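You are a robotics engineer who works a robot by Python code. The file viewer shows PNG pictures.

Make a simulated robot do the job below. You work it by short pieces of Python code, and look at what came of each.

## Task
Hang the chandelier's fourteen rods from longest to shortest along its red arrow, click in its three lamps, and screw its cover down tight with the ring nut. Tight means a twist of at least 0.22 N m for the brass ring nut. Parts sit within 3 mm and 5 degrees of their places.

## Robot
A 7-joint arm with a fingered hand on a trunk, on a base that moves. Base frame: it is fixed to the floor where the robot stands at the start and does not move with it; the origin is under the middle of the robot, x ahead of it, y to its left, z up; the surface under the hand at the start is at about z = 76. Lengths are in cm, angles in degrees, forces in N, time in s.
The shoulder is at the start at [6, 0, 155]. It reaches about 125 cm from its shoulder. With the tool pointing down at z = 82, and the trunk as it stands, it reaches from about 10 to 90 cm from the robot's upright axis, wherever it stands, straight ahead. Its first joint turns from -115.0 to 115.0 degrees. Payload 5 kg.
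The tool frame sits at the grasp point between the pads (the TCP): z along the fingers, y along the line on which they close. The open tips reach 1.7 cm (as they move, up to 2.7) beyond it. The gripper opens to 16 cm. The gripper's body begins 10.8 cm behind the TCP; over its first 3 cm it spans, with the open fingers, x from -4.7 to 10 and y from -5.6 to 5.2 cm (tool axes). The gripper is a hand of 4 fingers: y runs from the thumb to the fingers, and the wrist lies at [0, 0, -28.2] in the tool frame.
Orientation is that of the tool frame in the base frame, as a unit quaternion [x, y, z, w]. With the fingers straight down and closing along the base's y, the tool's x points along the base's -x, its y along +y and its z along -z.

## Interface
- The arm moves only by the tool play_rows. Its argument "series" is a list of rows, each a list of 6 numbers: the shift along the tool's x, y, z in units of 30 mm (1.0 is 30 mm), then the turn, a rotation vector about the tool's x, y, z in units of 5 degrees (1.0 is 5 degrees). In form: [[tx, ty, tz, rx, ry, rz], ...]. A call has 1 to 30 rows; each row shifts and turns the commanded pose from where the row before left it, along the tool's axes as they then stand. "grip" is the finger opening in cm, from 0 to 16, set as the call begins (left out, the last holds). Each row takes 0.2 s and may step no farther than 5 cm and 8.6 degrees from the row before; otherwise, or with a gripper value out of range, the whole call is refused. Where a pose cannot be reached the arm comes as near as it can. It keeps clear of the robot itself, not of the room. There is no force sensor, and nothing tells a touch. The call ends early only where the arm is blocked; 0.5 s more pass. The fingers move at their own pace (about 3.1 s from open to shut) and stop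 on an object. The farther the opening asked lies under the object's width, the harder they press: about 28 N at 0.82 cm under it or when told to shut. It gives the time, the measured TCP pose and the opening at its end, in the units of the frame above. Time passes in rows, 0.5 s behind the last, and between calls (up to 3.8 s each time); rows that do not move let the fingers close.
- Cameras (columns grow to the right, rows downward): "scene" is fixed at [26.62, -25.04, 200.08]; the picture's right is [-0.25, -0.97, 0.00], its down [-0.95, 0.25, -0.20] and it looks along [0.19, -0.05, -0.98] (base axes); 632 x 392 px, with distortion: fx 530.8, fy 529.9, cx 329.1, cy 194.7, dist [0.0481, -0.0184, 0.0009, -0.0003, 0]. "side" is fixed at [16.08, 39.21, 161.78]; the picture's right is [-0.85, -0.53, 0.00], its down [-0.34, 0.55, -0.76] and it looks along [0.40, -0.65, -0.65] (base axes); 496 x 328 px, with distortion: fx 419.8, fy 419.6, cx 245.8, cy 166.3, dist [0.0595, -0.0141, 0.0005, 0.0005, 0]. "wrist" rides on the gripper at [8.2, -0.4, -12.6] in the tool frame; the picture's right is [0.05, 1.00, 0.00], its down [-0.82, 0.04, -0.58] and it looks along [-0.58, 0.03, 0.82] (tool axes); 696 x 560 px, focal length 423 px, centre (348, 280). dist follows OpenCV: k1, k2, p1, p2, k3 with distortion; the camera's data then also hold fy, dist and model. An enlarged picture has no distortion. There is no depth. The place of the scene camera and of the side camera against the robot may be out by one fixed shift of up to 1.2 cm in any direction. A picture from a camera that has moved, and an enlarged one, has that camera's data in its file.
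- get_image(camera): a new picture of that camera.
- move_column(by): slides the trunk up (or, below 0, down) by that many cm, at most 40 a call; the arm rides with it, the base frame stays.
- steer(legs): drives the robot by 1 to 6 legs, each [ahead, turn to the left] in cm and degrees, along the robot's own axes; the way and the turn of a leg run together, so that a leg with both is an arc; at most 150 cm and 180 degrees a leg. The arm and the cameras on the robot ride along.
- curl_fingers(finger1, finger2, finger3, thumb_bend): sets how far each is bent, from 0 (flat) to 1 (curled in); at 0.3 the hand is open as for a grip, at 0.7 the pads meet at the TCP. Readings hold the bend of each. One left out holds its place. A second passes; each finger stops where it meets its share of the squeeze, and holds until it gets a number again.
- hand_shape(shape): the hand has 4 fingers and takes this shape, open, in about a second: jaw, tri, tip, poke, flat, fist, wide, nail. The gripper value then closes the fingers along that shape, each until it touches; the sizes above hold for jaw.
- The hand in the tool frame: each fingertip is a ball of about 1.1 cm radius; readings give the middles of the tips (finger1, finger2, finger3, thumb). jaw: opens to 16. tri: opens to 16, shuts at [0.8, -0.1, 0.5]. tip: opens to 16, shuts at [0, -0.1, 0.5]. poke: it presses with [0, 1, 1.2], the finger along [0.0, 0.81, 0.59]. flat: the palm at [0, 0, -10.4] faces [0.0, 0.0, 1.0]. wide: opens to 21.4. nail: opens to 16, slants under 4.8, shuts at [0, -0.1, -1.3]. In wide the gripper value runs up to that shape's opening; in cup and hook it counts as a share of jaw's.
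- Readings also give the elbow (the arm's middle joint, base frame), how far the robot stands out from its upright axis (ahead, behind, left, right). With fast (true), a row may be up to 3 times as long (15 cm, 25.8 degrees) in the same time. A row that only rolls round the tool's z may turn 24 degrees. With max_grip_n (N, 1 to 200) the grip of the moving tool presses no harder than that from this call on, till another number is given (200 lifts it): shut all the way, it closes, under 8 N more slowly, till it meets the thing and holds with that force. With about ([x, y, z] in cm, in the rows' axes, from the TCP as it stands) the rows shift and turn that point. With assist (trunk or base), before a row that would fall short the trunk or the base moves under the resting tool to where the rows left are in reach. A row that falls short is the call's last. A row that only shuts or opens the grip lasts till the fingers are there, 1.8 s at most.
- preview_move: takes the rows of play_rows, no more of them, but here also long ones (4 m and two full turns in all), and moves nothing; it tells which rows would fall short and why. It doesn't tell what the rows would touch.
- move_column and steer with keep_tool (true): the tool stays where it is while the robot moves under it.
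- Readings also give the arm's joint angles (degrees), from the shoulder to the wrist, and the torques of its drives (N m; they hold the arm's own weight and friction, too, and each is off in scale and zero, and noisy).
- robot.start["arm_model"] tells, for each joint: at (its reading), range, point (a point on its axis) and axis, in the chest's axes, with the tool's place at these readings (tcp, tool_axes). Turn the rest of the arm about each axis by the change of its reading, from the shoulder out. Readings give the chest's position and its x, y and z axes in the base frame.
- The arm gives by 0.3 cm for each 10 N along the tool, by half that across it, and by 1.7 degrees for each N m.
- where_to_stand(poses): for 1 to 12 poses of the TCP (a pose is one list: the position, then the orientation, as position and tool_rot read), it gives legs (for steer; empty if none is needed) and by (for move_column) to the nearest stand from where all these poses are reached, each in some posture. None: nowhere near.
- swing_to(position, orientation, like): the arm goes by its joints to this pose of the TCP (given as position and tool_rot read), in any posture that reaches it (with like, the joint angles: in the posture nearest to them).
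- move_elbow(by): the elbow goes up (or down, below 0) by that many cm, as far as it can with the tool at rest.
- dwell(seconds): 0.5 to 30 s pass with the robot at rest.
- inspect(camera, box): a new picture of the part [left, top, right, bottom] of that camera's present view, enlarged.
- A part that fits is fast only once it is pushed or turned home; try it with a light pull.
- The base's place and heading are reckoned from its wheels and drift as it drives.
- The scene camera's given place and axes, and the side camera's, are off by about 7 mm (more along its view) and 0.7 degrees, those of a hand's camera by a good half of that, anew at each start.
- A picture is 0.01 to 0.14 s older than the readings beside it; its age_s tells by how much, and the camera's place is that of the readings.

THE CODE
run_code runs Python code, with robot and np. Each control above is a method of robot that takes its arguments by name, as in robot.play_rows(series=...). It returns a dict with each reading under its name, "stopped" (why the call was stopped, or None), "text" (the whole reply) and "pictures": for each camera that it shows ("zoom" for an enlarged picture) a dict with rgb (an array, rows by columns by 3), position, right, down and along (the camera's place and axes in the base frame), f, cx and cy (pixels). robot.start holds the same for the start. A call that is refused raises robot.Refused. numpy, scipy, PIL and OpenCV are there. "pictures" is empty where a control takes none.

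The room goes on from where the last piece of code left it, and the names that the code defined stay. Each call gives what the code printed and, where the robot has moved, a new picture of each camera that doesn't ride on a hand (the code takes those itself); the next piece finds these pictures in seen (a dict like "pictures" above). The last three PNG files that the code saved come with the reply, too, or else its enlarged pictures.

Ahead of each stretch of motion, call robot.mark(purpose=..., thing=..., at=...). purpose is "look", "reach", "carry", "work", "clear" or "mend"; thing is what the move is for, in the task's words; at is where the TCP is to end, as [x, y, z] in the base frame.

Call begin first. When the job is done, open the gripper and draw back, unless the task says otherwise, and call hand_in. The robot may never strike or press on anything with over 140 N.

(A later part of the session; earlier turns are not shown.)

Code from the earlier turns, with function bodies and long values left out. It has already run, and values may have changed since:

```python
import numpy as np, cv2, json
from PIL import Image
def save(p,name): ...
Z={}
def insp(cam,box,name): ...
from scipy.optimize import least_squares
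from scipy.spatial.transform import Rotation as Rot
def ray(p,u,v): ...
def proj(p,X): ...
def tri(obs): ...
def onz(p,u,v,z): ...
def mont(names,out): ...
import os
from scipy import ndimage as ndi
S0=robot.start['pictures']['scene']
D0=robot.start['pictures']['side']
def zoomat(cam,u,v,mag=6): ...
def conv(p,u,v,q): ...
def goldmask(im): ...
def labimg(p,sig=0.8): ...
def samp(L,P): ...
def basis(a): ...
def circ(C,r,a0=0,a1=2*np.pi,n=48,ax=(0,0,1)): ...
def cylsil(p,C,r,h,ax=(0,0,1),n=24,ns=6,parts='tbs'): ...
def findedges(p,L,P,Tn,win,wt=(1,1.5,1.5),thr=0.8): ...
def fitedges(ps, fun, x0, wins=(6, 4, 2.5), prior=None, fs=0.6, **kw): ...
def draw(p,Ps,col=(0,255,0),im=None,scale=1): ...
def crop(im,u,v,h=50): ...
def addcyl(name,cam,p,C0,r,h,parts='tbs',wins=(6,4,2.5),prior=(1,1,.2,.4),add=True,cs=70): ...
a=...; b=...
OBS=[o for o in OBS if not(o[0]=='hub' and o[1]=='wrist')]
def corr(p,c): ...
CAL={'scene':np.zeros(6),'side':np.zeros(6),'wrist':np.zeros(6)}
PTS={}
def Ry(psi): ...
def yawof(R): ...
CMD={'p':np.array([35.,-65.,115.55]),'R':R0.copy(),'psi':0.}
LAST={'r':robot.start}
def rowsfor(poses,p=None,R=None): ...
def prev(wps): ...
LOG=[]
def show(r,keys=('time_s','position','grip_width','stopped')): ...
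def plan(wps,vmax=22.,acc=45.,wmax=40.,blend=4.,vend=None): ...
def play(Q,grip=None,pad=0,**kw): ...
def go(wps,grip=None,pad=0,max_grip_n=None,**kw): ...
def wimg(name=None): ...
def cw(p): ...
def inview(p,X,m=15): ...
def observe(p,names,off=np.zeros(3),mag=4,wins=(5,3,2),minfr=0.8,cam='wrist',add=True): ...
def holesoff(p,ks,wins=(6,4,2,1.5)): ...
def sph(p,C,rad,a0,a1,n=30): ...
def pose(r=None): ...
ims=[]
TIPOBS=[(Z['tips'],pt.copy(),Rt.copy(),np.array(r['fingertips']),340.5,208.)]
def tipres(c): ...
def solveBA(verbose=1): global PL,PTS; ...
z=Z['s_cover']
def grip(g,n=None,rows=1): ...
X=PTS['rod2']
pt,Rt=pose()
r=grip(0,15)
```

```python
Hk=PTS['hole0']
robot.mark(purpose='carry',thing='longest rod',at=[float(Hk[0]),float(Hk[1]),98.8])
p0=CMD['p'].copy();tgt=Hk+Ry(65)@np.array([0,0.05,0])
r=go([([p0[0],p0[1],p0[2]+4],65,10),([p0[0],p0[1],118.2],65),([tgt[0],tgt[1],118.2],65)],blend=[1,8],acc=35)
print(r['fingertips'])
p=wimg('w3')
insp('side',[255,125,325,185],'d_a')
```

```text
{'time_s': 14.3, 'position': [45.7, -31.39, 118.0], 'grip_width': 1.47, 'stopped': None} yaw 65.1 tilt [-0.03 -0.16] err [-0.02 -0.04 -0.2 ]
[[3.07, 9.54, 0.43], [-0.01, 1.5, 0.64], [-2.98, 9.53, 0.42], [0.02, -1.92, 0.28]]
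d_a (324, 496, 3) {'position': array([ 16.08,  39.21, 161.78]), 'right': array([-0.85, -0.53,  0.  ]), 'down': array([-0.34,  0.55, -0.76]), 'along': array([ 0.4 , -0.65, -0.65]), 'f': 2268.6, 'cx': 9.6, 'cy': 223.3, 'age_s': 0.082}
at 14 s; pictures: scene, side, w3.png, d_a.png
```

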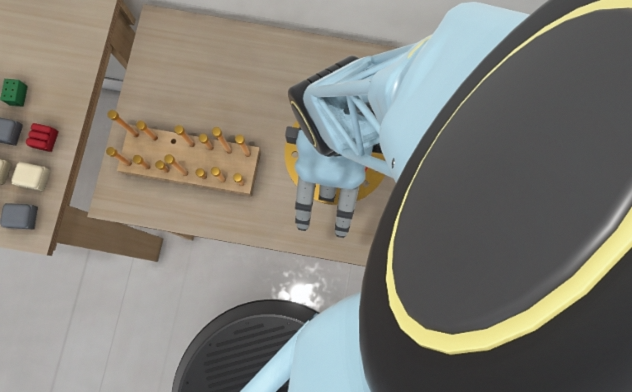

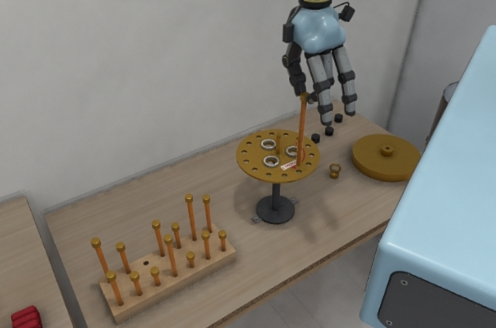

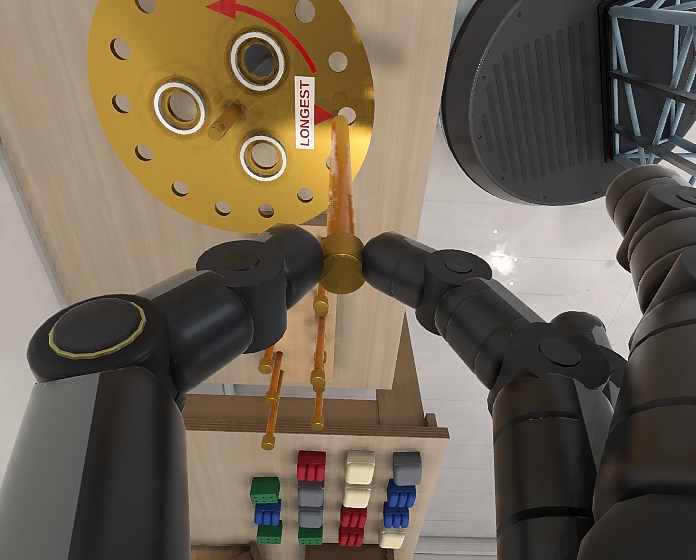

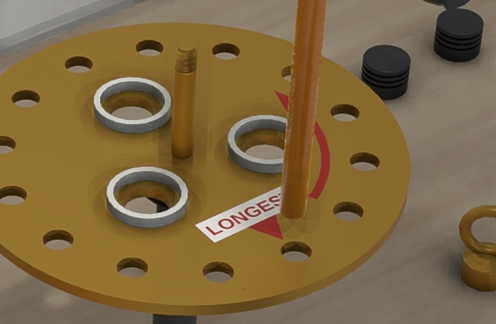

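```python
p=wimg();ks=[1,5,6,7,8,9,10,11,12]
off=holesoff(p,ks);os.remove('hoff.png')
o=observe(p,[f'hole{k}' for k in ks],off);os.remove('obs.png')
s=solveBA()
zw=insp('wrist',[290,80,400,170],'t_w');zs=insp('side',[280,145,320,180],'t_s')
```

```text
off [ 0.16 -0.15  0.03] 0.0071984143024235265 1.0
hole1 [ 0.12 -0.14  0.03] 0.659 0.4 0.86 False
hole6 [ 0.15 -0.11  0.03] 0.693 0.01 1.0 True
hole7 [ 0.16 -0.11  0.03] 0.693 0.01 1.0 True
hole8 [ 0.16 -0.11  0.03] 0.693 0.05 1.0 True
hole9 [ 0.16 -0.11  0.03] 0.692 0.02 1.0 True
hole10 [ 0.16 -0.11  0.03] 0.692 0.02 1.0 True
hole11 [ 0.16 -0.1   0.03] 0.692 0.02 1.0 True
hole12 [ 0.16 -0.1   0.03] 0.692 0.02 1.0 True
cost 11.6 246 tip [-1.03  0.1 ]
scene [-0.15 -0.61  0.15 -0.71  0.63 -0.12] sd [0.13 0.14 0.27 0.06 0.06 0.11]
side [ 0.41 -0.62 -1.17  0.13 -0.51  0.71] sd [0.13 0.22 0.2  0.04 0.09 0.08]
wrist [-0.06 -0.12  0.08  0.02  0.29 -0.15] sd [0.08 0.14 0.24 0.07 0.09 0.11]
plate [ 53.61 -34.84  96.86   8.49 155.29] [0.1  0.09 0.27 0.02 0.11] rod2 [70.08 -0.21 96.1 ]
[('hole6', 'scene', 0.8), ('hole8', 'side', 0.7), ('hole8', 'scene', 0.7), ('hole11', 'scene', 0.7)]
t_w (560, 696, 3) {'position': array([ 42.8 , -39.01, 130.73]), 'right': array([-0.93,  0.37, -0.  ]), 'down': array([0.3 , 0.76, 0.58]), 'along': array([ 0.21,  0.53, -0.82]), 'f': 2631.0, 'cx': 366.7, 'cy': 1244.4, 'age_s': 0.049}
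t_s (324, 496, 3) {'position': array([ 16.08,  39.21, 161.78]), 'right': array([-0.85, -0.53,  0.  ]), 'down': array([-0.34,  0.55, -0.76]), 'along': array([ 0.4 , -0.65, -0.65]), 'f': 3889.7, 'cx': -253.6, 'cy': 197.0, 'age_s': 0.082}
at 14 s; pictures: t_w.png, t_s.png
```

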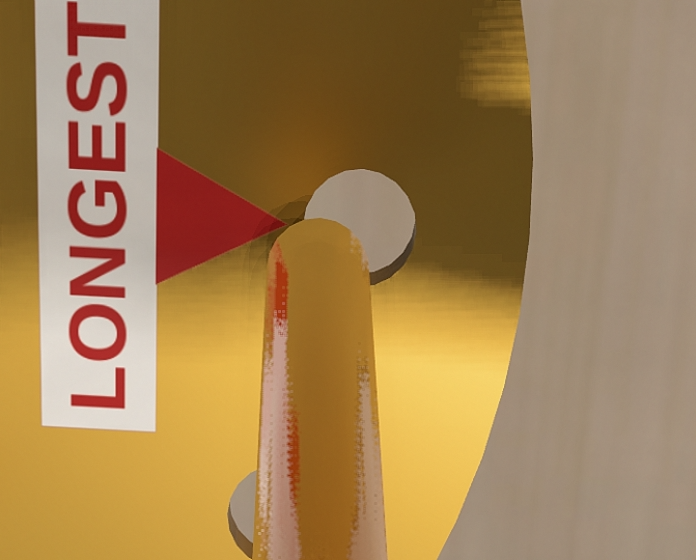

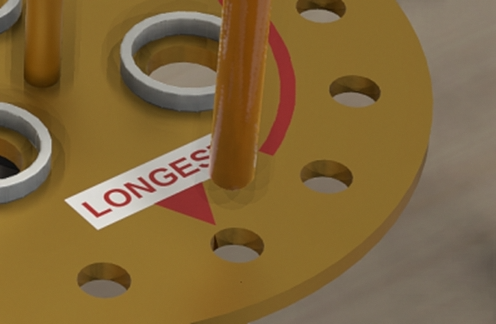

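```python
def rodsil(p,B,a,r,r2,c,l0=0.4,l1=5,ns=14,end=True):
    a=np.asarray(a,float);a=a/np.linalg.norm(a)
    P,Tn=cylsil(p,B+a*l1,r,l1-l0-c,ax=a,ns=ns,parts='s')
    if not end: return P,Tn
    e1,e2,_=basis(a);v=p['position']-B;ph=np.arctan2(v@e2,v@e1);ang=np.arctan2(np.hypot(v@e1,v@e2),v@a)
    # the end arc that shows: tip circle or the circle where the taper starts
    if (r-r2)<c*np.tan(ang): Q,Tq=circ(B,r2,ph-.9,ph+.9,14,a)
    else: Q,Tq=circ(B+a*c,r,ph-1.2,ph+1.2,18,a)
    return np.vstack([P,Q]),np.vstack([Tn,Tq])
pt,Rt=pose();A=pt+Rt@np.array([0,-.2,.4])
zwc,zsc=cw(zw),corr(zs,CAL['side'])
B0,e=tri([(zwc,318,270),(zsc,232,176)]);print(B0,e)
f=lambda x,p:rodsil(p,x[:3],A+[x[3],x[4],0]-x[:3],x[5],x[6],x[7])
x,m,fr=fitedges([zwc,zsc],f,[*B0,0,0,.6,.48,.25],wins=(8,5,3,2),prior=[1,1,1,.2,.2,.1,.1,.1]);print(x,m,fr,'hole',PTS['hole0'])
a=draw(zwc,f(x,zwc)[0],(0,0,255));a=draw(zwc,circ(PTS['hole0'],.69)[0],(0,255,0),a)
b=draw(zsc,f(x,zsc)[0],(0,0,255),scale=2);b=draw(zsc,circ(PTS['hole0'],.69)[0],(0,255,0),b,scale=2)
Image.fromarray(np.hstack([a[:,150:550],b[:560,300:700]])).save('m1.png')
print('tip in tool',Rt.T@(x[:3]-pt))
```

```text
[ 46.34 -31.51  98.85] [0.05, 0.05]
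Traceback (most recent call last):
  File "code24", line 15, in <module>
    x,m,fr=fitedges([zwc,zsc],f,[*B0,0,0,.6,.48,.25],wins=(8,5,3,2),prior=[1,1,1,.2,.2,.1,.1,.1]);print(x,m,fr,'hole',PTS['hole0'])
           ~~~~~~~~^^^^^^^^^^^^^^^^^^^^^^^^^^^^^^^^^^^^^^^^^^^^^^^^^^^^^^^^^^^^^^^^^^^^^^^^^^^^^^
  File "code9", line 45, in fitedges
    s=least_squares(res,x,loss='cauchy',f_scale=max(fs,w/4));x=s.x
  File "code9", line 42, in res
    r=[((proj(p,fun(x,p)[0])-E)*nn).sum(1)[ok] for p,(E,nn,ok) in zip(ps,Es)]
         ~~~~~~~~~~~~~~~~~~~^~
ValueError: operands could not be broadcast together with shapes (42,2) (46,2)
at 14 s; pictures: none, as the robot has not moved
```

```python
def rodsil(p,B,a,r,r2,c,l0=0.4,l1=5,ns=14,end=True):
    a=np.asarray(a,float);a=a/np.linalg.norm(a)
    P,Tn=cylsil(p,B+a*l1,r,l1-l0-c,ax=a,ns=ns,parts='s')
    if not end: return P,Tn
    e1,e2,_=basis(a);v=p['position']-B;ph=np.arctan2(v@e2,v@e1)
    if p['position'][2]>158 and p['position'][1]>30: Q,Tq=circ(B,r2,ph-.9,ph+.9,16,a)
    else: Q,Tq=circ(B+a*c,r,ph-1.2,ph+1.2,16,a)
    return np.vstack([P,Q]),np.vstack([Tn,Tq])
x,m,fr=fitedges([zwc,zsc],f,[*B0,0,0,.6,.48,.25],wins=(8,5,3,2),prior=[1,1,1,.2,.2,.1,.1,.1]);print(x,m,fr,'hole',PTS['hole0'])
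a=draw(zwc,f(x,zwc)[0],(0,0,255));a=draw(zwc,circ(PTS['hole0'],.69)[0],(0,255,0),a)
b=draw(zsc,f(x,zsc)[0],(0,0,255),scale=2);b=draw(zsc,circ(PTS['hole0'],.69)[0],(0,255,0),b,scale=2)
Image.fromarray(cv2.resize(np.hstack([a[120:400,200:480],b[280:560,330:610]]),None,fx=2,fy=2,interpolation=cv2.INTER_NEAREST)).save('m1.png')
print('tip in tool',Rt.T@(x[:3]-pt))
```

```text
[ 46.36 -31.58  98.72   0.24   0.09   0.59   0.48   0.49] 0.1334824811483466 0.96875 hole [ 45.89 -31.29  96.86]
tip in tool [-0.16 -0.67 19.28]
at 14 s; pictures: m1.png
```

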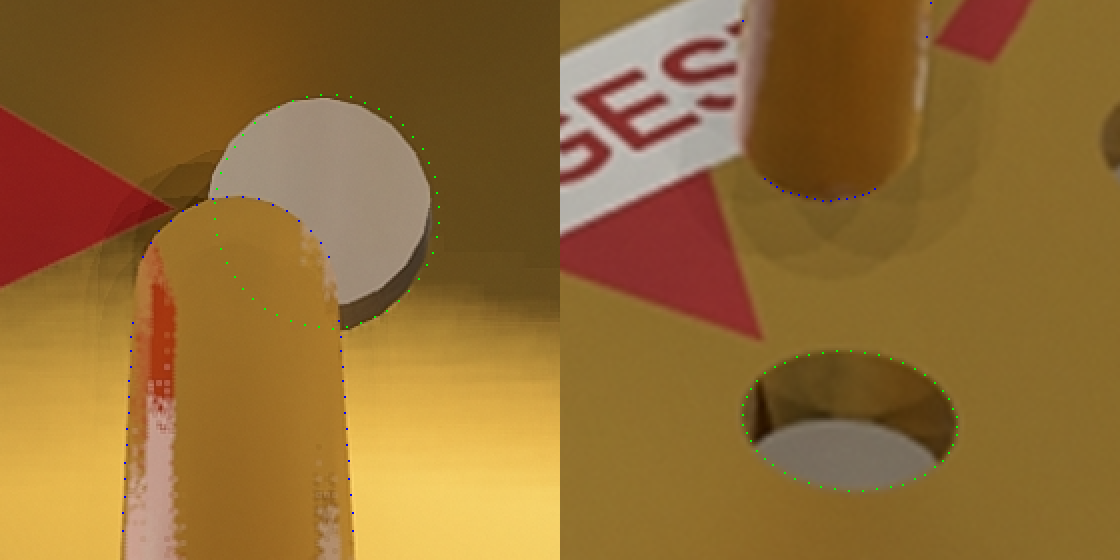

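```python
def localcam(z,cam,ks,wins=(6,4,2,1.5)):
    zc=corr(z,CAL[cam]);ks=[k for k in ks if inview(zc,PTS[f'hole{k}'],30)]
    def f(x,p):
        o=[circ(PTS[f'hole{k}']+[x[0],x[1],0],.69,n=40) for k in ks];return np.vstack([a[0] for a in o]),np.vstack([a[1] for a in o])
    x,m,fr=fitedges(zc,f,[0,0],wins=wins,prior=[.3,.3]);print(' local',cam,ks,x,round(m,2),round(fr,2))
    zc['position']=zc['position']-[x[0],x[1],0];return zc,x
def measure_rod(k,guess,L1=4.,side=True):
    pt,Rt=pose();A=pt+Rt@np.array([0,-.2,.4]);B0=pt+Rt@np.array(guess);Hk=PTS[f'hole{k}']
    W=cw(wimg());zw=zoomat('wrist',*proj(W,(B0+Hk)/2+[0,0,.5]),4.5 if guess[2]>11 else 3.2);zwc,ow=localcam(zw,'wrist',[k,(k+1)%14] if k<13 else [k])
    ps=[zwc]
    if side:
        zs=zoomat('side',*proj(corr(D0,CAL['side']),B0+[0,0,.5]),6);ps.append(corr(zs,CAL['side']))
    f=lambda x,p:rodsil(p,x[:3],A+[x[3],x[4],0]-x[:3],.592,.48,.49,l1=L1)
    best=None
    for dy in (0,-.3,.3):
      for dx in (0,-.3,.3):
        b=B0+Rt@np.array([dx,dy,0])
        x,m,fr=fitedges(ps,f,[*b,0,0],wins=(12,8,5,3,2),prior=[1,1,.15 if side else .03,.2,.2])
        sc=np.mean([findedges(p,labimg(p),*f(x,p),1.0,thr=1.0)[2].mean() for p in ps])*fr
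        if best is None or sc>best[0]+.02:best=(sc,x,m,fr)
        if best[0]>.85:break
      if best[0]>.85:break
    sc,x,m,fr=best;ims=[]
    for p in ps:
        s_=2 if p is not zwc else 1.5
        a=draw(p,f(x,p)[0],(0,0,255),scale=s_);a=draw(p,circ(Hk,.69)[0],(0,255,0),a,scale=s_);ims.append(crop(a,*(proj(p,x[:3])*s_),220))
    Image.fromarray(np.hstack(ims)).save('rod.png')
    print('fit',x,'score %.2f med %.2f'%(sc,m),'tip-hole',x[:3]-Hk,'tip in tool',Rt.T@(x[:3]-pt))
    return x[:3],Rt.T@(x[:3]-pt),ow,sc
B,bt,ow,sc=measure_rod(0,[-.16,-.67,19.28])
d=PTS['hole0']-B+[0,0,0.3];print(d)
if sc>.7 and abs(d[2])<2:
    p0=CMD['p'].copy()
    r=go([(p0+[d[0],d[1],d[2]*.6],65,4),(p0+d,65,4)],blend=.4)
    B,bt,ow,sc=measure_rod(0,bt)
```

```text
local wrist [0] [ 0.05 -0.  ] 0.18 0.97
fit [ 46.31 -31.59  98.74   0.36   0.5 ] score 0.94 med 0.19 tip-hole [ 0.41 -0.29  1.88] tip in tool [-0.13 -0.62 19.26]
[-0.41  0.29 -1.58]
{'time_s': 15.5, 'position': [45.3, -31.04, 116.56], 'grip_width': 1.47, 'stopped': None} yaw 65.1 tilt [-0.1  -0.06] err [-0.01  0.02 -0.06]
 local wrist [0] [-0.05  0.07] 0.25 0.94
fit [ 45.87 -31.24  97.27   0.15   0.11] score 0.96 med 0.25 tip-hole [-0.03  0.06  0.42] tip in tool [-0.09 -0.62 19.29]
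at 16 s; pictures: scene, side, rod.png
```

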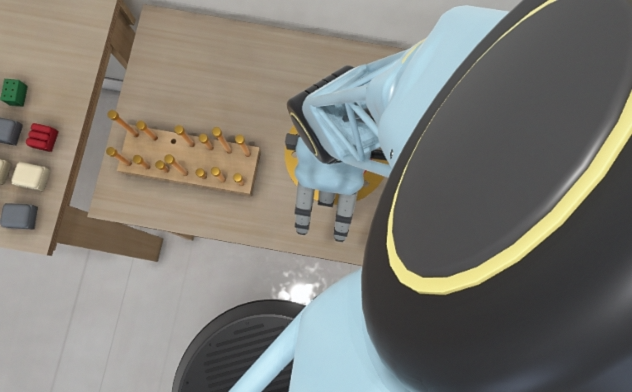

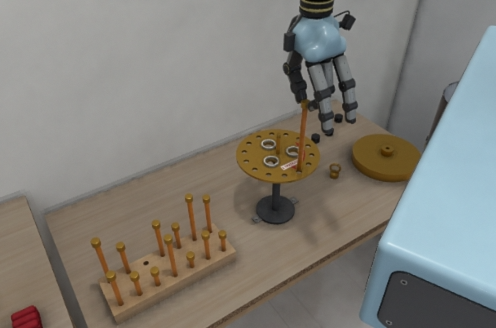

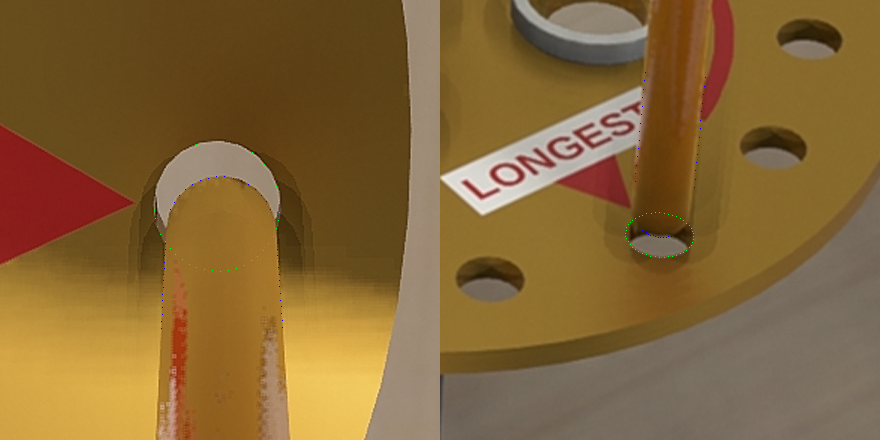

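```python
Hk=PTS['hole0'];p0=CMD['p'].copy();d=Hk-B
fin=Hk+Ry(65)@np.array([0,0.2,0]);fin[2]=Hk[2]+1.95
s0=p0+[d[0],d[1],0];s0[2]=p0[2]-.4
s1=s0+(fin-s0)*1.5/(s0[2]-fin[2])
r=go([(s0,65,3),(s1,65,4),(fin,65,12)],blend=.3,acc=25);print(r['fingertips'])
p=wimg('w4');insp('side',[265,135,335,185],'d_a')
```

```text
{'time_s': 18.2, 'position': [45.78, -31.3, 98.79], 'grip_width': 1.47, 'stopped': None} yaw 65.1 tilt [-0.1  -0.06] err [ 0.07 -0.09 -0.02]
[[3.07, 9.54, 0.43], [-0.01, 1.5, 0.64], [-2.98, 9.53, 0.42], [0.02, -1.92, 0.28]]
d_a (324, 496, 3) {'position': array([ 16.08,  39.21, 161.78]), 'right': array([-0.85, -0.53,  0.  ]), 'down': array([-0.34,  0.55, -0.76]), 'along': array([ 0.4 , -0.65, -0.65]), 'f': 2725.9, 'cx': -103.0, 'cy': 202.9, 'age_s': 0.069}
at 18 s; pictures: scene, side, w4.png, d_a.png
```

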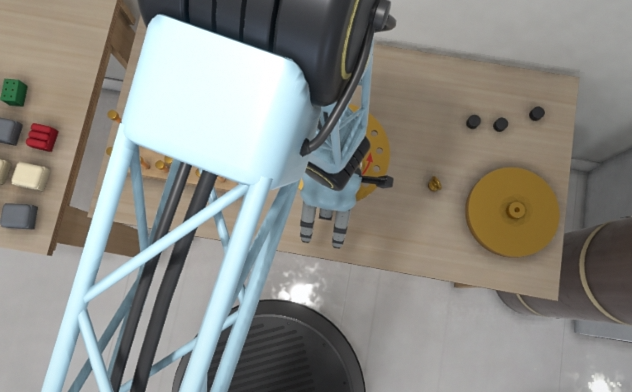

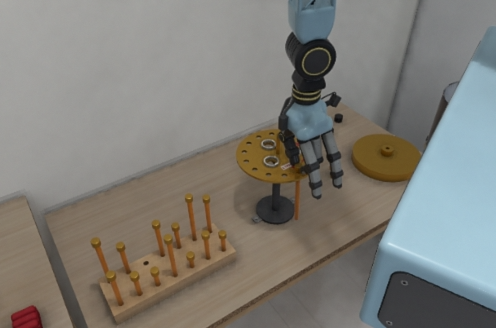

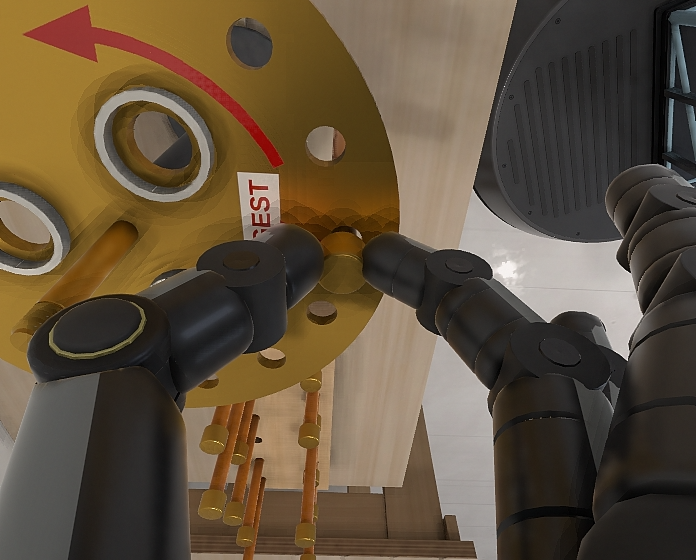

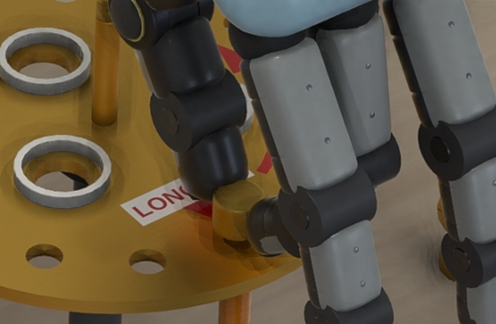

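```python
pt,Rt=pose()
def intool(p,u,v,x,pt,Rt):
    o,d=ray(cw(p),u,v);o=Rt.T@(o-pt);d=Rt.T@d;return o+d*(x-o[0])/d[0]
p=Z['w4']
for nm,uv in dict(th_d=(241,261),th_d_out=(196,262),th_m=(99,327),th_m_out=(28,345),th_m_low=(90,295),f_d=(459,264),f_m=(558,350),f_m_out=(612,372)).items():
    print(nm,[intool(p,*uv,x,pt,Rt) for x in (1.0,1.3,1.6)])
print('post top in tool',Rt.T@(PTS['post']-pt))
q=corr(D0,CAL['side'])
print(tri([(cw(p),99,327),(corr(Z['d_a'],CAL['side']),146,14)]))
ks=[1,2,13,12];o=observe(wimg(),[f'hole{k}' for k in ks],mag=2.5,wins=(8,5,3,2));s=solveBA()
insp('side',[262,95,342,165],'d_a')
```

```text
th_d [array([ 1.  , -3.26, -1.58]), array([ 1.3 , -3.14, -2.04]), array([ 1.6 , -3.02, -2.5 ])]
th_d_out [array([ 1.  , -4.57, -1.75]), array([ 1.3 , -4.39, -2.2 ]), array([ 1.6 , -4.22, -2.65])]
th_m [array([ 1.  , -6.01, -4.77]), array([ 1.3 , -5.77, -5.09]), array([ 1.6 , -5.54, -5.42])]
th_m_out [array([ 1.  , -7.27, -5.46]), array([ 1.3 , -6.98, -5.75]), array([ 1.6 , -6.69, -6.05])]
th_m_low [array([ 1.  , -6.82, -3.55]), array([ 1.3 , -6.55, -3.93]), array([ 1.6 , -6.28, -4.3 ])]
f_d [array([ 1.  ,  3.55, -1.17]), array([ 1.3 ,  3.38, -1.65]), array([ 1.6 ,  3.22, -2.12])]
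f_m [array([ 1.  ,  5.2 , -4.93]), array([ 1.3 ,  4.96, -5.25]), array([ 1.6 ,  4.73, -5.57])]
f_m_out [array([ 1.  ,  6.21, -5.6 ]), array([ 1.3 ,  5.94, -5.89]), array([ 1.6 ,  5.66, -6.18])]
post top in tool [-0.07 -8.59 -4.27]
(array([ 51.71, -34.33, 102.82]), [0.09, 0.09])
hole1 [-0.06  0.05  0.  ] 0.605 0.97 0.5 False
hole2 [-0.01  0.16  0.  ] 0.689 0.12 1.0 True
hole13 [-0.01  0.1   0.  ] 0.689 0.01 1.0 True
hole12 [-0.03  0.09  0.  ] 0.688 0.02 0.94 True
cost 14.2 258 tip [-1.38  0.31]
scene [-0.13 -0.57  0.12 -0.72  0.63 -0.05] sd [0.12 0.14 0.27 0.06 0.06 0.09]
side [ 0.4  -0.67 -1.17  0.13 -0.46  0.75] sd [0.13 0.21 0.2  0.04 0.08 0.07]
wrist [-0.03 -0.14 -0.05  0.    0.29 -0.1 ] sd [0.07 0.14 0.22 0.07 0.09 0.09]
plate [ 53.52 -34.84  96.96   8.48 155.22] [0.08 0.08 0.26 0.01 0.1 ] rod2 [70.02 -0.26 96.2 ]
[('hole6', 'scene', 0.8), ('hole8', 'scene', 0.7), ('hole8', 'side', 0.7), ('hole11', 'scene', 0.6)]
d_a (324, 496, 3) {'position': array([ 16.08,  39.21, 161.78]), 'right': array([-0.85, -0.53,  0.  ]), 'down': array([-0.34,  0.55, -0.76]), 'along': array([ 0.4 , -0.65, -0.65]), 'f': 1947.1, 'cx': -11.8, 'cy': 330.2, 'age_s': 0.069}
at 18 s; pictures: obs.png, d_a.png
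```

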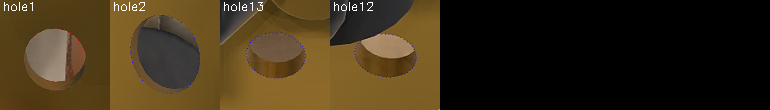

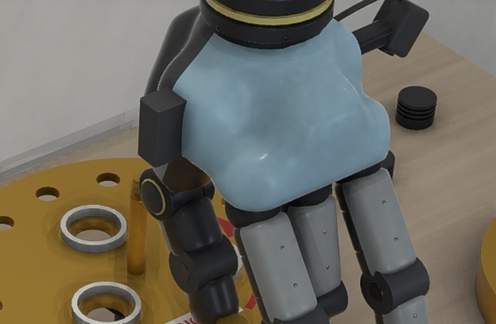

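```python
def chain(pts,n=5):
    pts=np.array(pts,float);return np.vstack([a+(b-a)*t for a,b in zip(pts[:-1],pts[1:]) for t in np.linspace(0,1,n,endpoint=False)]+[pts[-1]])
def handS(g,idle=0.):
    e=(g-1.47)/2
    th=chain([[0,-1.92-e,.33,1.22],[0,-3.2-e*.8,-1.9,1.4],[0,-5.8-e*.5,-5.1,1.55],[0,-4.3,-12,1.6]])
    f2=chain([[0,1.5+e,.62,1.1],[0,3.45+e*.8,-1.5,1.25],[0,5.05+e*.5,-5.1,1.35],[0,3.5,-11,1.3]])
    a=np.array([[12.4,-1.5,1.15],[10.6,-3.9,1.3],[7.6,-6.7,1.35],[3.5,-11,1.3]]);b=np.array([[9.53,.43,1.15],[8.6,-2.4,1.3],[6.6,-6,1.35],[3.5,-11,1.3]])
    out=[th,f2]
    for u in np.atleast_1d(idle):
        c=a+(b-a)*u
        for x in(-3,3): out.append(chain(np.c_[np.full(4,x),c]))
    out.append(np.array([[8.2,-.4,-12.6,2.5],[0,0,-15,5.5]]))
    return np.vstack(out)
STATE={'rack':set(range(14))-{2},'hung':{0},'lamps':set(),'cover':False}
def obstacles(skip=(),hung=None):
    O={};zp=PL[2]
    O['plate']=(PL[0],PL[1],zp-.8,zp,10.3);O['post']=(PL[0],PL[1],zp,PTS['post'][2],.5)
    for i in range(3):
        s=PTS[f'sock{i}'];O[f'sock{i}']=(s[0],s[1],zp,zp+(2.2 if i in STATE['lamps'] else .65),1.87)
    for k in (STATE['hung'] if hung is None else hung):
        h=PTS[f'hole{k}'];O[f'head{k}']=(h[0],h[1],zp,zp+1.37,.95)
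    for i in STATE['rack']:
        t=PTS[f'rod{i}'];O[f'rod{i}']=(t[0],t[1],77,t[2],.95)
    return {k:v for k,v in O.items() if k not in skip}
def clear(Q,S,O):
    best={}
    Q=np.atleast_2d(Q)
    if len(Q)>1: Q=np.vstack([a+(b-a)*t for a,b in zip(Q[:-1],Q[1:]) for t in(0,.25,.5,.75)]+[Q[-1]])
    W=np.concatenate([q[:3]+S[:,:3]@Ry(q[3]).T for q in Q]);rad=np.tile(S[:,3],len(Q))
    for n,(x,y,z0,z1,r) in O.items():
        dr=np.hypot(W[:,0]-x,W[:,1]-y)-r;dz=np.maximum(z0-W[:,2],W[:,2]-z1)
        best[n]=round(float((np.where((dr>0)|(dz>0),np.hypot(np.maximum(dr,0),np.maximum(dz,0)),np.maximum(dr,dz))-rad).min()),2)
    return sorted(best.items(),key=lambda a:a[1])[:3]
def finpose(k,psi,h=1.9):
    f=PTS[f'hole{k}']+Ry(psi)@np.array([0,.2,0]);f[2]=PL[2]+h;return f
for idle in ([0],[0,.5,1]):
  print('idle',idle)
  for k in range(1,14):
    O=obstacles(skip=['plate'],hung=range(k));ok=[]
    for psi in range(-255,105,5):
        c=clear(np.r_[finpose(k,psi),psi],handS(3.3,idle),O)[0][1]
        if c>0.2: ok.append(psi)
    runs=np.split(ok,np.where(np.diff(ok)>5)[0]+1);print(k,[(int(r[0]),int(r[-1])) for r in runs if len(r)])
```

```text
idle [0]
1 [(-255, -235), (-150, -120), (-100, -80), (-65, -50), (25, 100)]
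2 [(-210, -205), (-125, -110), (-30, -25), (55, 70)]
3 [(-255, -240), (-100, -65), (80, 100)]
4 [(-255, -155), (-75, -40), (-20, -5), (15, 25)]
5 [(-230, -130), (-50, -15), (5, 25), (40, 50)]
6 [(-205, -185), (-135, -105), (-25, -5), (45, 50), (65, 80)]
7 [(-180, -155), (5, 25)]
8 [(-155, -95), (30, 65), (80, 85)]
9 [(-250, -235), (-215, -205), (-125, -25), (55, 90)]
10 [(-255, -245), (-225, -210), (-190, -180), (-100, 0), (80, 100)]
11 [(-255, -240), (-165, -155), (-75, -60), (10, 25)]
12 [(-230, -200), (-50, -20)]
13 [(-180, -165), (-150, -130), (-110, -100), (5, 75)]
idle [0, 0.5, 1]
1 [(-255, -235), (-150, -130), (25, 100)]
2 [(-210, -205), (-125, -115), (55, 70)]
3 [(-255, -240), (-100, -95), (80, 100)]
4 [(-255, -155), (-75, -75)]
5 [(-230, -130), (-50, -25), (10, 10)]
6 [(-205, -185), (-135, -105), (-25, -5)]
7 [(-180, -155), (5, 10)]
8 [(-155, -95), (30, 30)]
9 [(-240, -240), (-125, -25), (55, 55)]
10 [(-255, -255), (-100, 0), (80, 85), (95, 100)]
11 [(-240, -240), (-75, -60), (10, 25)]
12 [(-50, -20)]
13 [(5, 75)]
at 18 s; pictures: none, as the robot has not moved
```

```python
order=[2,5,0,10,6,3,7,1,12,4,8,13,9,11]
def pickpose(k,psi):
    X=PTS[f'rod{order[k]}'];g=X+Ry(psi)@np.array([0,.15,0]);g[2]=X[2]-.12;return g
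def to_pick(k,psi,dry=False,zup=106.5,op=3.3):
    g=pickpose(k,psi);p0=CMD['p'].copy();ps0=CMD['psi']
    wps=[([p0[0],p0[1],zup],ps0,18),([g[0],g[1],max(g[2]+9,zup-6)],psi),([g[0],g[1],g[2]+2],psi,16),(g,psi,8)]
    Q=plan(wps,blend=[3,6,.5]);c=clear(np.vstack([np.r_[p0,ps0],Q]),handS(op),obstacles(skip=['plate']));print('clear',c,len(Q))
    if dry: return Q
    assert c[0][1]>.1
    robot.mark(purpose='reach',thing=f'rod number {k+1} by length',at=[float(a) for a in g])
    return play(Q)
Q=to_pick(1,65,dry=True)
robot.mark(purpose='clear',thing='longest rod',at=[float(a) for a in CMD['p']])
r=grip(3.3)
insp('wrist',[215,170,475,330],'rel')
r=to_pick(1,65);print(r['fingertips'])
pt,Rt=pose();print('head in tool',Rt.T@(PTS['rod5']-pt))
o=observe(wimg(),['rod5','rod4','rod3','rod0','rod1','rod12','rod13'],mag=2.5,wins=(8,5,3,2),add=False)
za=insp('wrist',[215,170,475,330],'g0')
```

```text
clear [('post', 0.45), ('head0', 0.49), ('rod5', 0.51)] 13
{'time_s': 19.7, 'position': [45.87, -31.28, 98.87], 'grip_width': 3.43, 'stopped': None} yaw 65.1 tilt [-0.19 -0.12] err [ 0.16 -0.07  0.06]
[[3.0, 12.21, -1.34], [-0.04, 2.72, 0.61], [-3.02, 12.15, -1.31], [-0.05, -3.11, 0.37]]
rel (560, 696, 3) {'position': array([ 42.8 , -38.88, 111.5 ]), 'right': array([-0.93,  0.37, -0.  ]), 'down': array([0.3 , 0.76, 0.58]), 'along': array([ 0.22,  0.53, -0.82]), 'f': 1131.9, 'cx': 356.0, 'cy': 360.3, 'age_s': 0.04}
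clear [('post', 0.45), ('head0', 0.49), ('rod5', 0.51)] 13
{'time_s': 23.1, 'position': [64.38, -11.95, 95.13], 'grip_width': 3.43, 'stopped': None} yaw 65.1 tilt [-0.19 -0.12] err [ 0.01  0.21 -0.04]
[[3.07, 12.39, -1.41], [-0.04, 2.72, 0.61], [-2.96, 12.39, -1.42], [-0.05, -3.11, 0.37]]
head in tool [ 0.19 -0.23 -0.16]
rod5 [-0.07  0.04  0.  ] 0.935 0.25 0.98 True
rod4 [0.26 0.54 0.  ] 1.057 0.53 0.69 False
rod3 [-0.06  0.03  0.  ] 0.932 0.23 0.98 True
rod0 [-0.03  0.09  0.  ] 0.935 0.02 0.98 True
rod1 [-0.06  0.04  0.  ] 0.925 0.22 1.0 True
rod12 [-0.07  0.02  0.  ] 0.933 0.22 0.98 True
rod13 [-0.08  0.02  0.  ] 0.935 0.23 0.98 True
g0 (560, 696, 3) {'position': array([ 61.3 , -19.61, 107.85]), 'right': array([-0.93,  0.37, -0.  ]), 'down': array([0.3 , 0.76, 0.57]), 'along': array([ 0.21,  0.53, -0.82]), 'f': 1131.9, 'cx': 356.0, 'cy': 360.3, 'age_s': 0.028}
at 23 s; pictures: scene, side, rel.png, obs.png, g0.png
```

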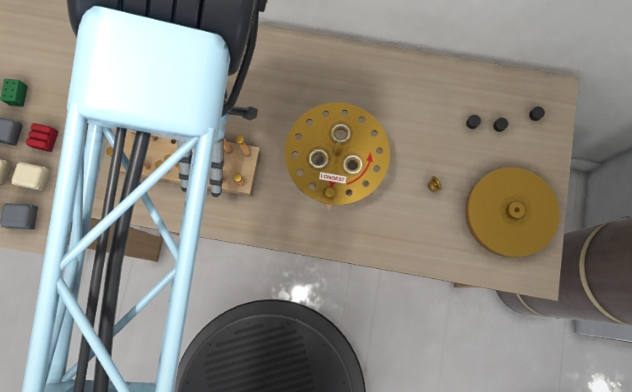

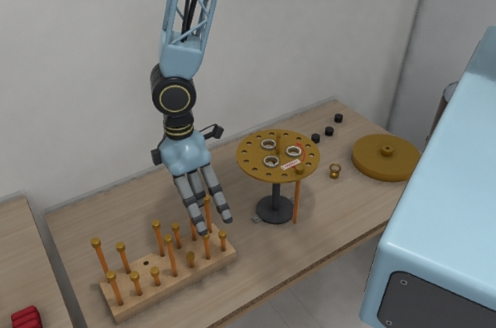

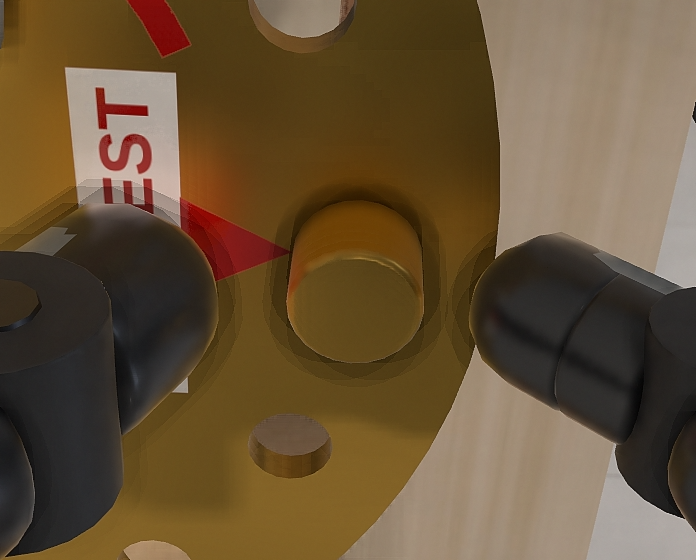

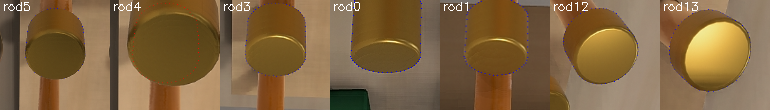

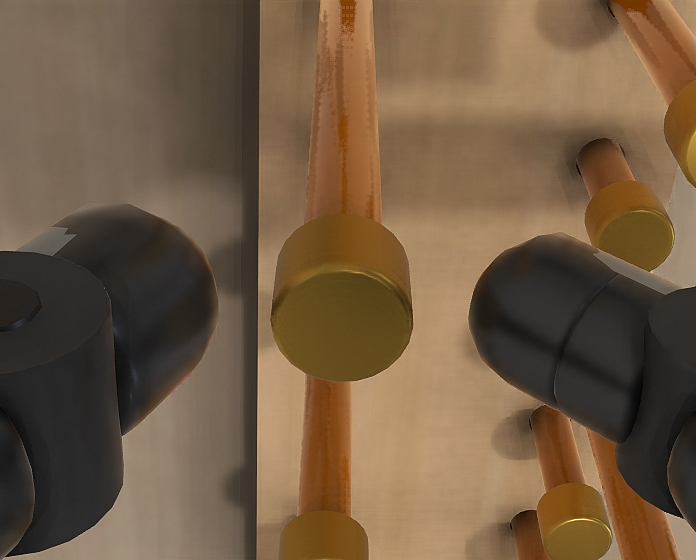

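```python
def headintool(k,show_=False):
    n=f'rod{order[k]}';pt,Rt=pose();X=PTS[n]
    z=zoomat('wrist',*proj(cw(wimg()),X),2.5);zc=cw(z)
    f=lambda x,p:cylsil(p,[x[0],x[1],X[2]],.935,1.355)
    x,m,fr=fitedges(zc,f,X[:2],wins=(10,6,3,2));C=np.array([*x,X[2]]);h=Rt.T@(C-pt)
    print('head',C-X,'in tool',h,round(m,2),round(fr,2));return h,fr
def close(h=None,g=1.1,n=15,aim=(0,-.15,-.12)):
    Q=[]
    p=CMD['p'].copy()
    if h is not None:
        d=np.array(h)-aim;d[np.abs(d)<.08]=0;p=p+CMD['R']@d
    q=np.r_[p,CMD['psi']]
    r=play([q,q] if np.any(p!=CMD['p']) else [q],grip=g,max_grip_n=n);print(r['fingertips'],r['bend']);return r
h,fr=headintool(1)
r=close(h)
zb=insp('wrist',[215,170,475,330],'g1')
```

```text
head [-0.07  0.03  0.  ] in tool [ 0.19 -0.15 -0.16] 0.24 1.0
{'time_s': 24.0, 'position': [64.42, -12.3, 95.14], 'grip_width': 1.74, 'stopped': None} yaw 65.1 tilt [ 0.03 -0.25] err [ 0.13  0.03 -0.03]
[[3.04, 12.2, -1.22], [-0.04, 1.75, 0.51], [-2.93, 12.21, -1.16], [-0.03, -2.22, 0.51]] [0.03, 0.66, 0.03, 0.65]
g1 (560, 696, 3) {'position': array([ 61.33, -19.79, 107.87]), 'right': array([-0.93,  0.37,  0.  ]), 'down': array([0.3 , 0.76, 0.57]), 'along': array([ 0.21,  0.53, -0.82]), 'f': 1131.9, 'cx': 356.0, 'cy': 360.3, 'age_s': 0.027}
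at 24 s; pictures: scene, side, g1.png
```

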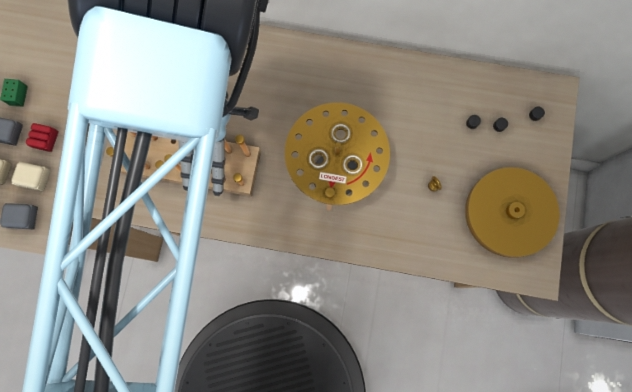

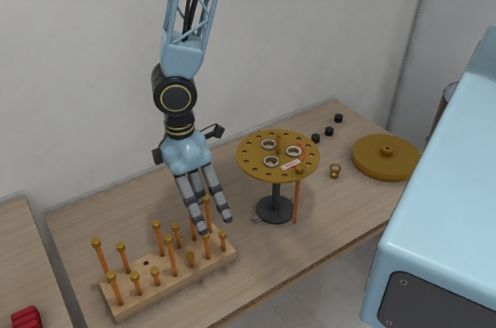

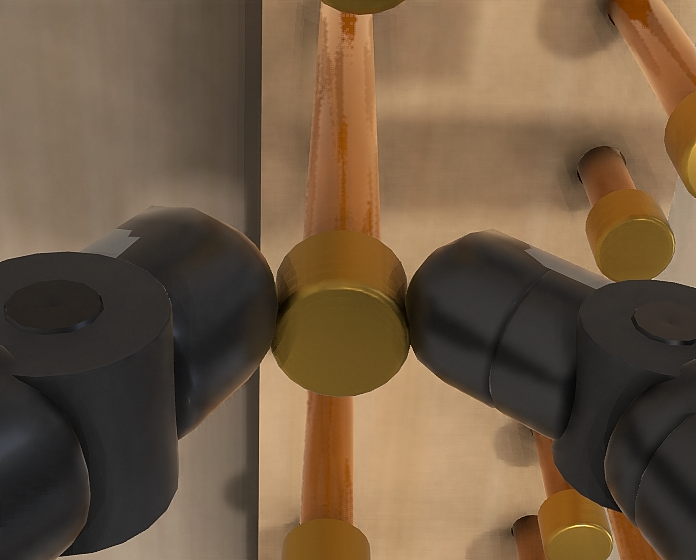

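```python
def rodS(L):
    z=np.linspace(1.5,L-.6,12);return np.c_[0*z,0*z-.2,z,0*z+.65]
def tipz(k): return 19.28-.9*k-0.03
TIPG={'xy':np.array([0,-.3])}
def carry(k,psi,dry=False,hov=0.7,via=None,ztip=None):
    L=tipz(k);Hk=PTS[f'hole{k}'];p0=CMD['p'].copy();ps0=CMD['psi']
    STATE['rack'].discard(order[k])
    t=Hk-Ry(psi)@np.r_[TIPG['xy'],0];t[2]=PL[2]+hov+L
    zc=PL[2]+(3.2 if ztip is None else ztip)+L
    out=None
    for bl in (16,13,10,8,6,4,3):
        wps=[([p0[0],p0[1],p0[2]+4.2],ps0,10),([p0[0],p0[1],zc],ps0+(psi-ps0)*.25)]
        if via is not None: wps.append(([via[0],via[1],zc],ps0+(psi-ps0)*.75))
        wps+=[([t[0],t[1],zc],psi),(t,psi,6)]
        Q=plan(wps,blend=[1,bl]+([7] if via is not None else [])+[2.5],acc=35)
        Qa=np.vstack([np.r_[p0,ps0],Q])
        O=obstacles();c=clear(Qa[:-3],rodS(L),O);ch=clear(Qa,handS(1.5,[0,.4]),O)
        if c[0][1]>1.0 or (bl==3): break
    print('blend',bl,'rod',c,'hand',ch,len(Q))
    if dry: return Q
    assert c[0][1]>.6 and ch[0][1]>.1
    robot.mark(purpose='carry',thing=f'rod number {k+1} by length',at=[float(a) for a in finpose(k,psi)])
    return play(np.vstack([np.r_[p0,ps0],Q]))
r=carry(1,65);print(r['fingertips'],r['bend'])
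B,bt,ow,sc=measure_rod(1,[0,-.3,tipz(1)])
```

```text
blend 16 rod [('head0', 1.91), ('rod6', 2.34), ('sock0', 2.91)] hand [('rod6', 2.97), ('rod10', 5.71), ('rod12', 5.96)] 16
{'time_s': 28.0, 'position': [44.8, -34.84, 115.9], 'grip_width': 1.79, 'stopped': None} yaw 65.3 tilt [0. 0.] err [ 0.04  0.02 -0.11]
[[3.08, 9.43, 0.41], [0.1, 1.58, 0.47], [-2.98, 9.54, 0.41], [0.02, -1.98, 0.41]] [0.27, 0.68, 0.27, 0.65]
 local wrist [1, 2] [0.05 0.02] 0.23 1.0
fit [ 45.3  -34.91  97.23  -0.04  -0.2 ] score 0.86 med 0.27 tip-hole [0.26 0.07 0.28] tip in tool [-0.14 -0.48 18.67]
at 28 s; pictures: scene, side, rod.png
```

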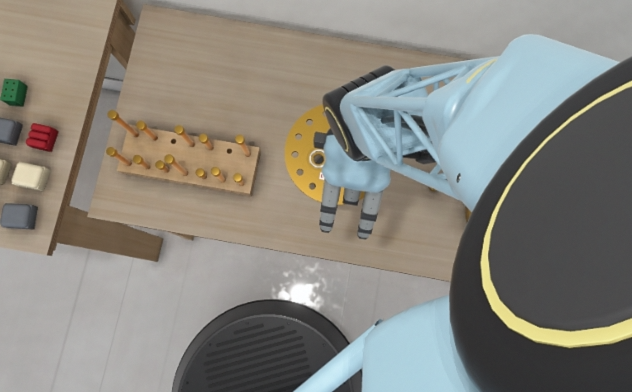

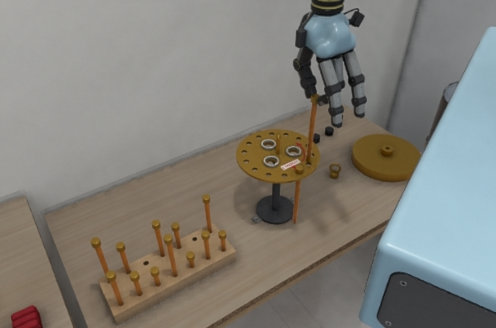

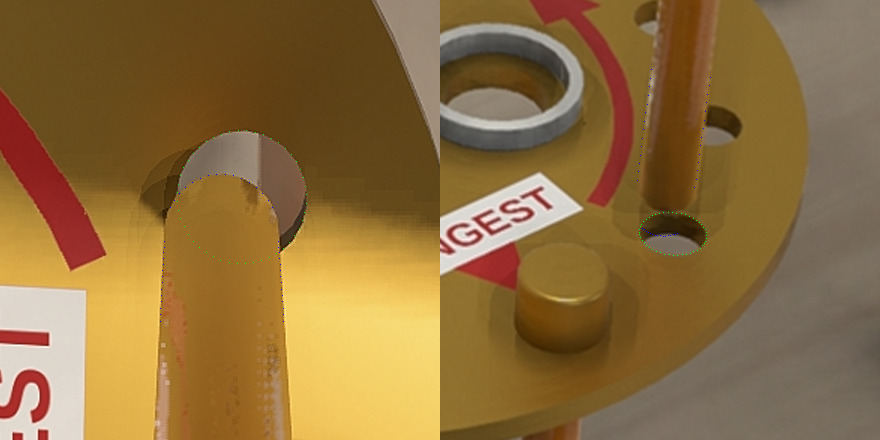

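```python
def measure_rod(k,guess,L1=4.,side=True):
    pt,Rt=pose();A=pt+Rt@np.array([0,-.2,.4]);B0=pt+Rt@np.array(guess);Hk=PTS[f'hole{k}']
    W=cw(wimg());zw=zoomat('wrist',*proj(W,(B0+Hk)/2+[0,0,.5]),4.5 if guess[2]>11 else 3.2);zwc,ow=localcam(zw,'wrist',[k,(k+1)%14] if k<13 else [k])
    zs=zoomat('side',*proj(corr(D0,CAL['side']),B0+[0,0,.5]),6);zsc=corr(zs,CAL['side'])
    f=lambda x,p:rodsil(p,np.r_[x[:2],B0[2]],A-np.r_[x[:2],B0[2]],.592,.48,.49,l1=L1)
    Lw=labimg(zwc);Ls=labimg(zsc)
    # coarse grid search on edge strength in the wrist view
    G=[np.linalg.norm(np.stack([ndi.sobel(L[...,c],a) for c in range(3) for a in(0,1)],-1),axis=-1) for L in(Lw,Ls)]
    G=[cv2.GaussianBlur(np.minimum(g,25),(0,0),1.2) for g in G]
    best=(-1,)
    for dx in np.arange(-.9,.91,.04):
        for dy in np.arange(-.9,.91,.04):
            b=B0+Rt@np.array([dx,dy,0]);s_=0
            for p,g,w in zip((zwc,zsc),G,(1,.6 if side else 0)):
                if w: uv=proj(p,f(b,p)[0]);s_+=w*ndi.map_coordinates(g,[uv[:,1],uv[:,0]],order=1).mean()
            if s_>best[0]:best=(s_,b)
    x,m,fr=fitedges(zwc,f,best[1][:2],wins=(4,3,2),prior=[.3,.3]);B=np.r_[x,B0[2]]
    sc=findedges(zwc,Lw,*f(x,zwc),1.5,thr=.8)[2].mean()*fr
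    # side check: sideways and height residuals
    g=lambda y,p:f(x,p)[0:2] if False else rodsil(p,B+y[0]*zsc['right']+[0,0,y[1]],A-B,.592,.48,.49,l1=L1)
    y,m2,fr2=fitedges(zsc,g,[0,0],wins=(4,3,2),prior=[.3,.3])
    ims=[]
    for p in (zwc,zsc):
        s_=2 if p is not zwc else 1.5
        a=draw(p,f(x,p)[0],(0,0,255),scale=s_);a=draw(p,circ(Hk,.69)[0],(0,255,0),a,scale=s_);ims.append(crop(a,*(proj(p,B)*s_),160))
    Image.fromarray(np.hstack(ims)).save('rod.png')
    print('score %.2f med %.2f'%(sc,m),'tip-hole',B-Hk,'tip in tool',Rt.T@(B-pt),'side resid',y,round(fr2,2))
    return B,Rt.T@(B-pt),ow,sc
B,bt,ow,sc=measure_rod(1,[0,-.3,tipz(1)])
```

```text
local wrist [1, 2] [0.05 0.02] 0.22 1.0
score 1.00 med 0.04 tip-hole [ 0.23 -0.01  0.59] tip in tool [-0.05 -0.49 18.35] side resid [-0.01  0.17] 0.78
at 28 s; pictures: rod.png
```

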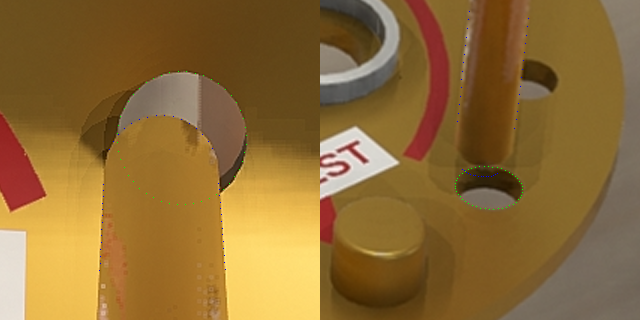

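```python
pt,Rt=pose();A=pt+Rt@np.array([0,-.2,.4])
zs=zoomat('side',*proj(corr(D0,CAL['side']),B+[0,0,.5]),16);zsc=corr(zs,CAL['side'])
a=draw(zsc,np.vstack([circ(B,.48)[0],circ(PTS['hole1'],.69)[0],rodsil(zsc,B,A-B,.592,.48,.49)[0]]),(0,0,255))
X=PTS['hole0']+[0,0,-18]
z2=zoomat('side',*proj(corr(D0,CAL['side']),X),16);z2c=corr(z2,CAL['side'])
b=draw(z2c,np.vstack([circ(X,.48)[0],circ(X+[0,0,.5],.59)[0]]),(0,0,255))
Image.fromarray(np.hstack([a,b])).resize((1488,486),Image.NEAREST).save('m1.png')
zb=insp('wrist',[215,170,475,330],'g1')
```

```text
g1 (560, 696, 3) {'position': array([ 41.81, -42.43, 128.67]), 'right': array([-0.93,  0.37,  0.  ]), 'down': array([0.31, 0.76, 0.58]), 'along': array([ 0.21,  0.53, -0.82]), 'f': 1131.9, 'cx': 356.0, 'cy': 360.3, 'age_s': 0.037}
at 28 s; pictures: m1.png, g1.png
```

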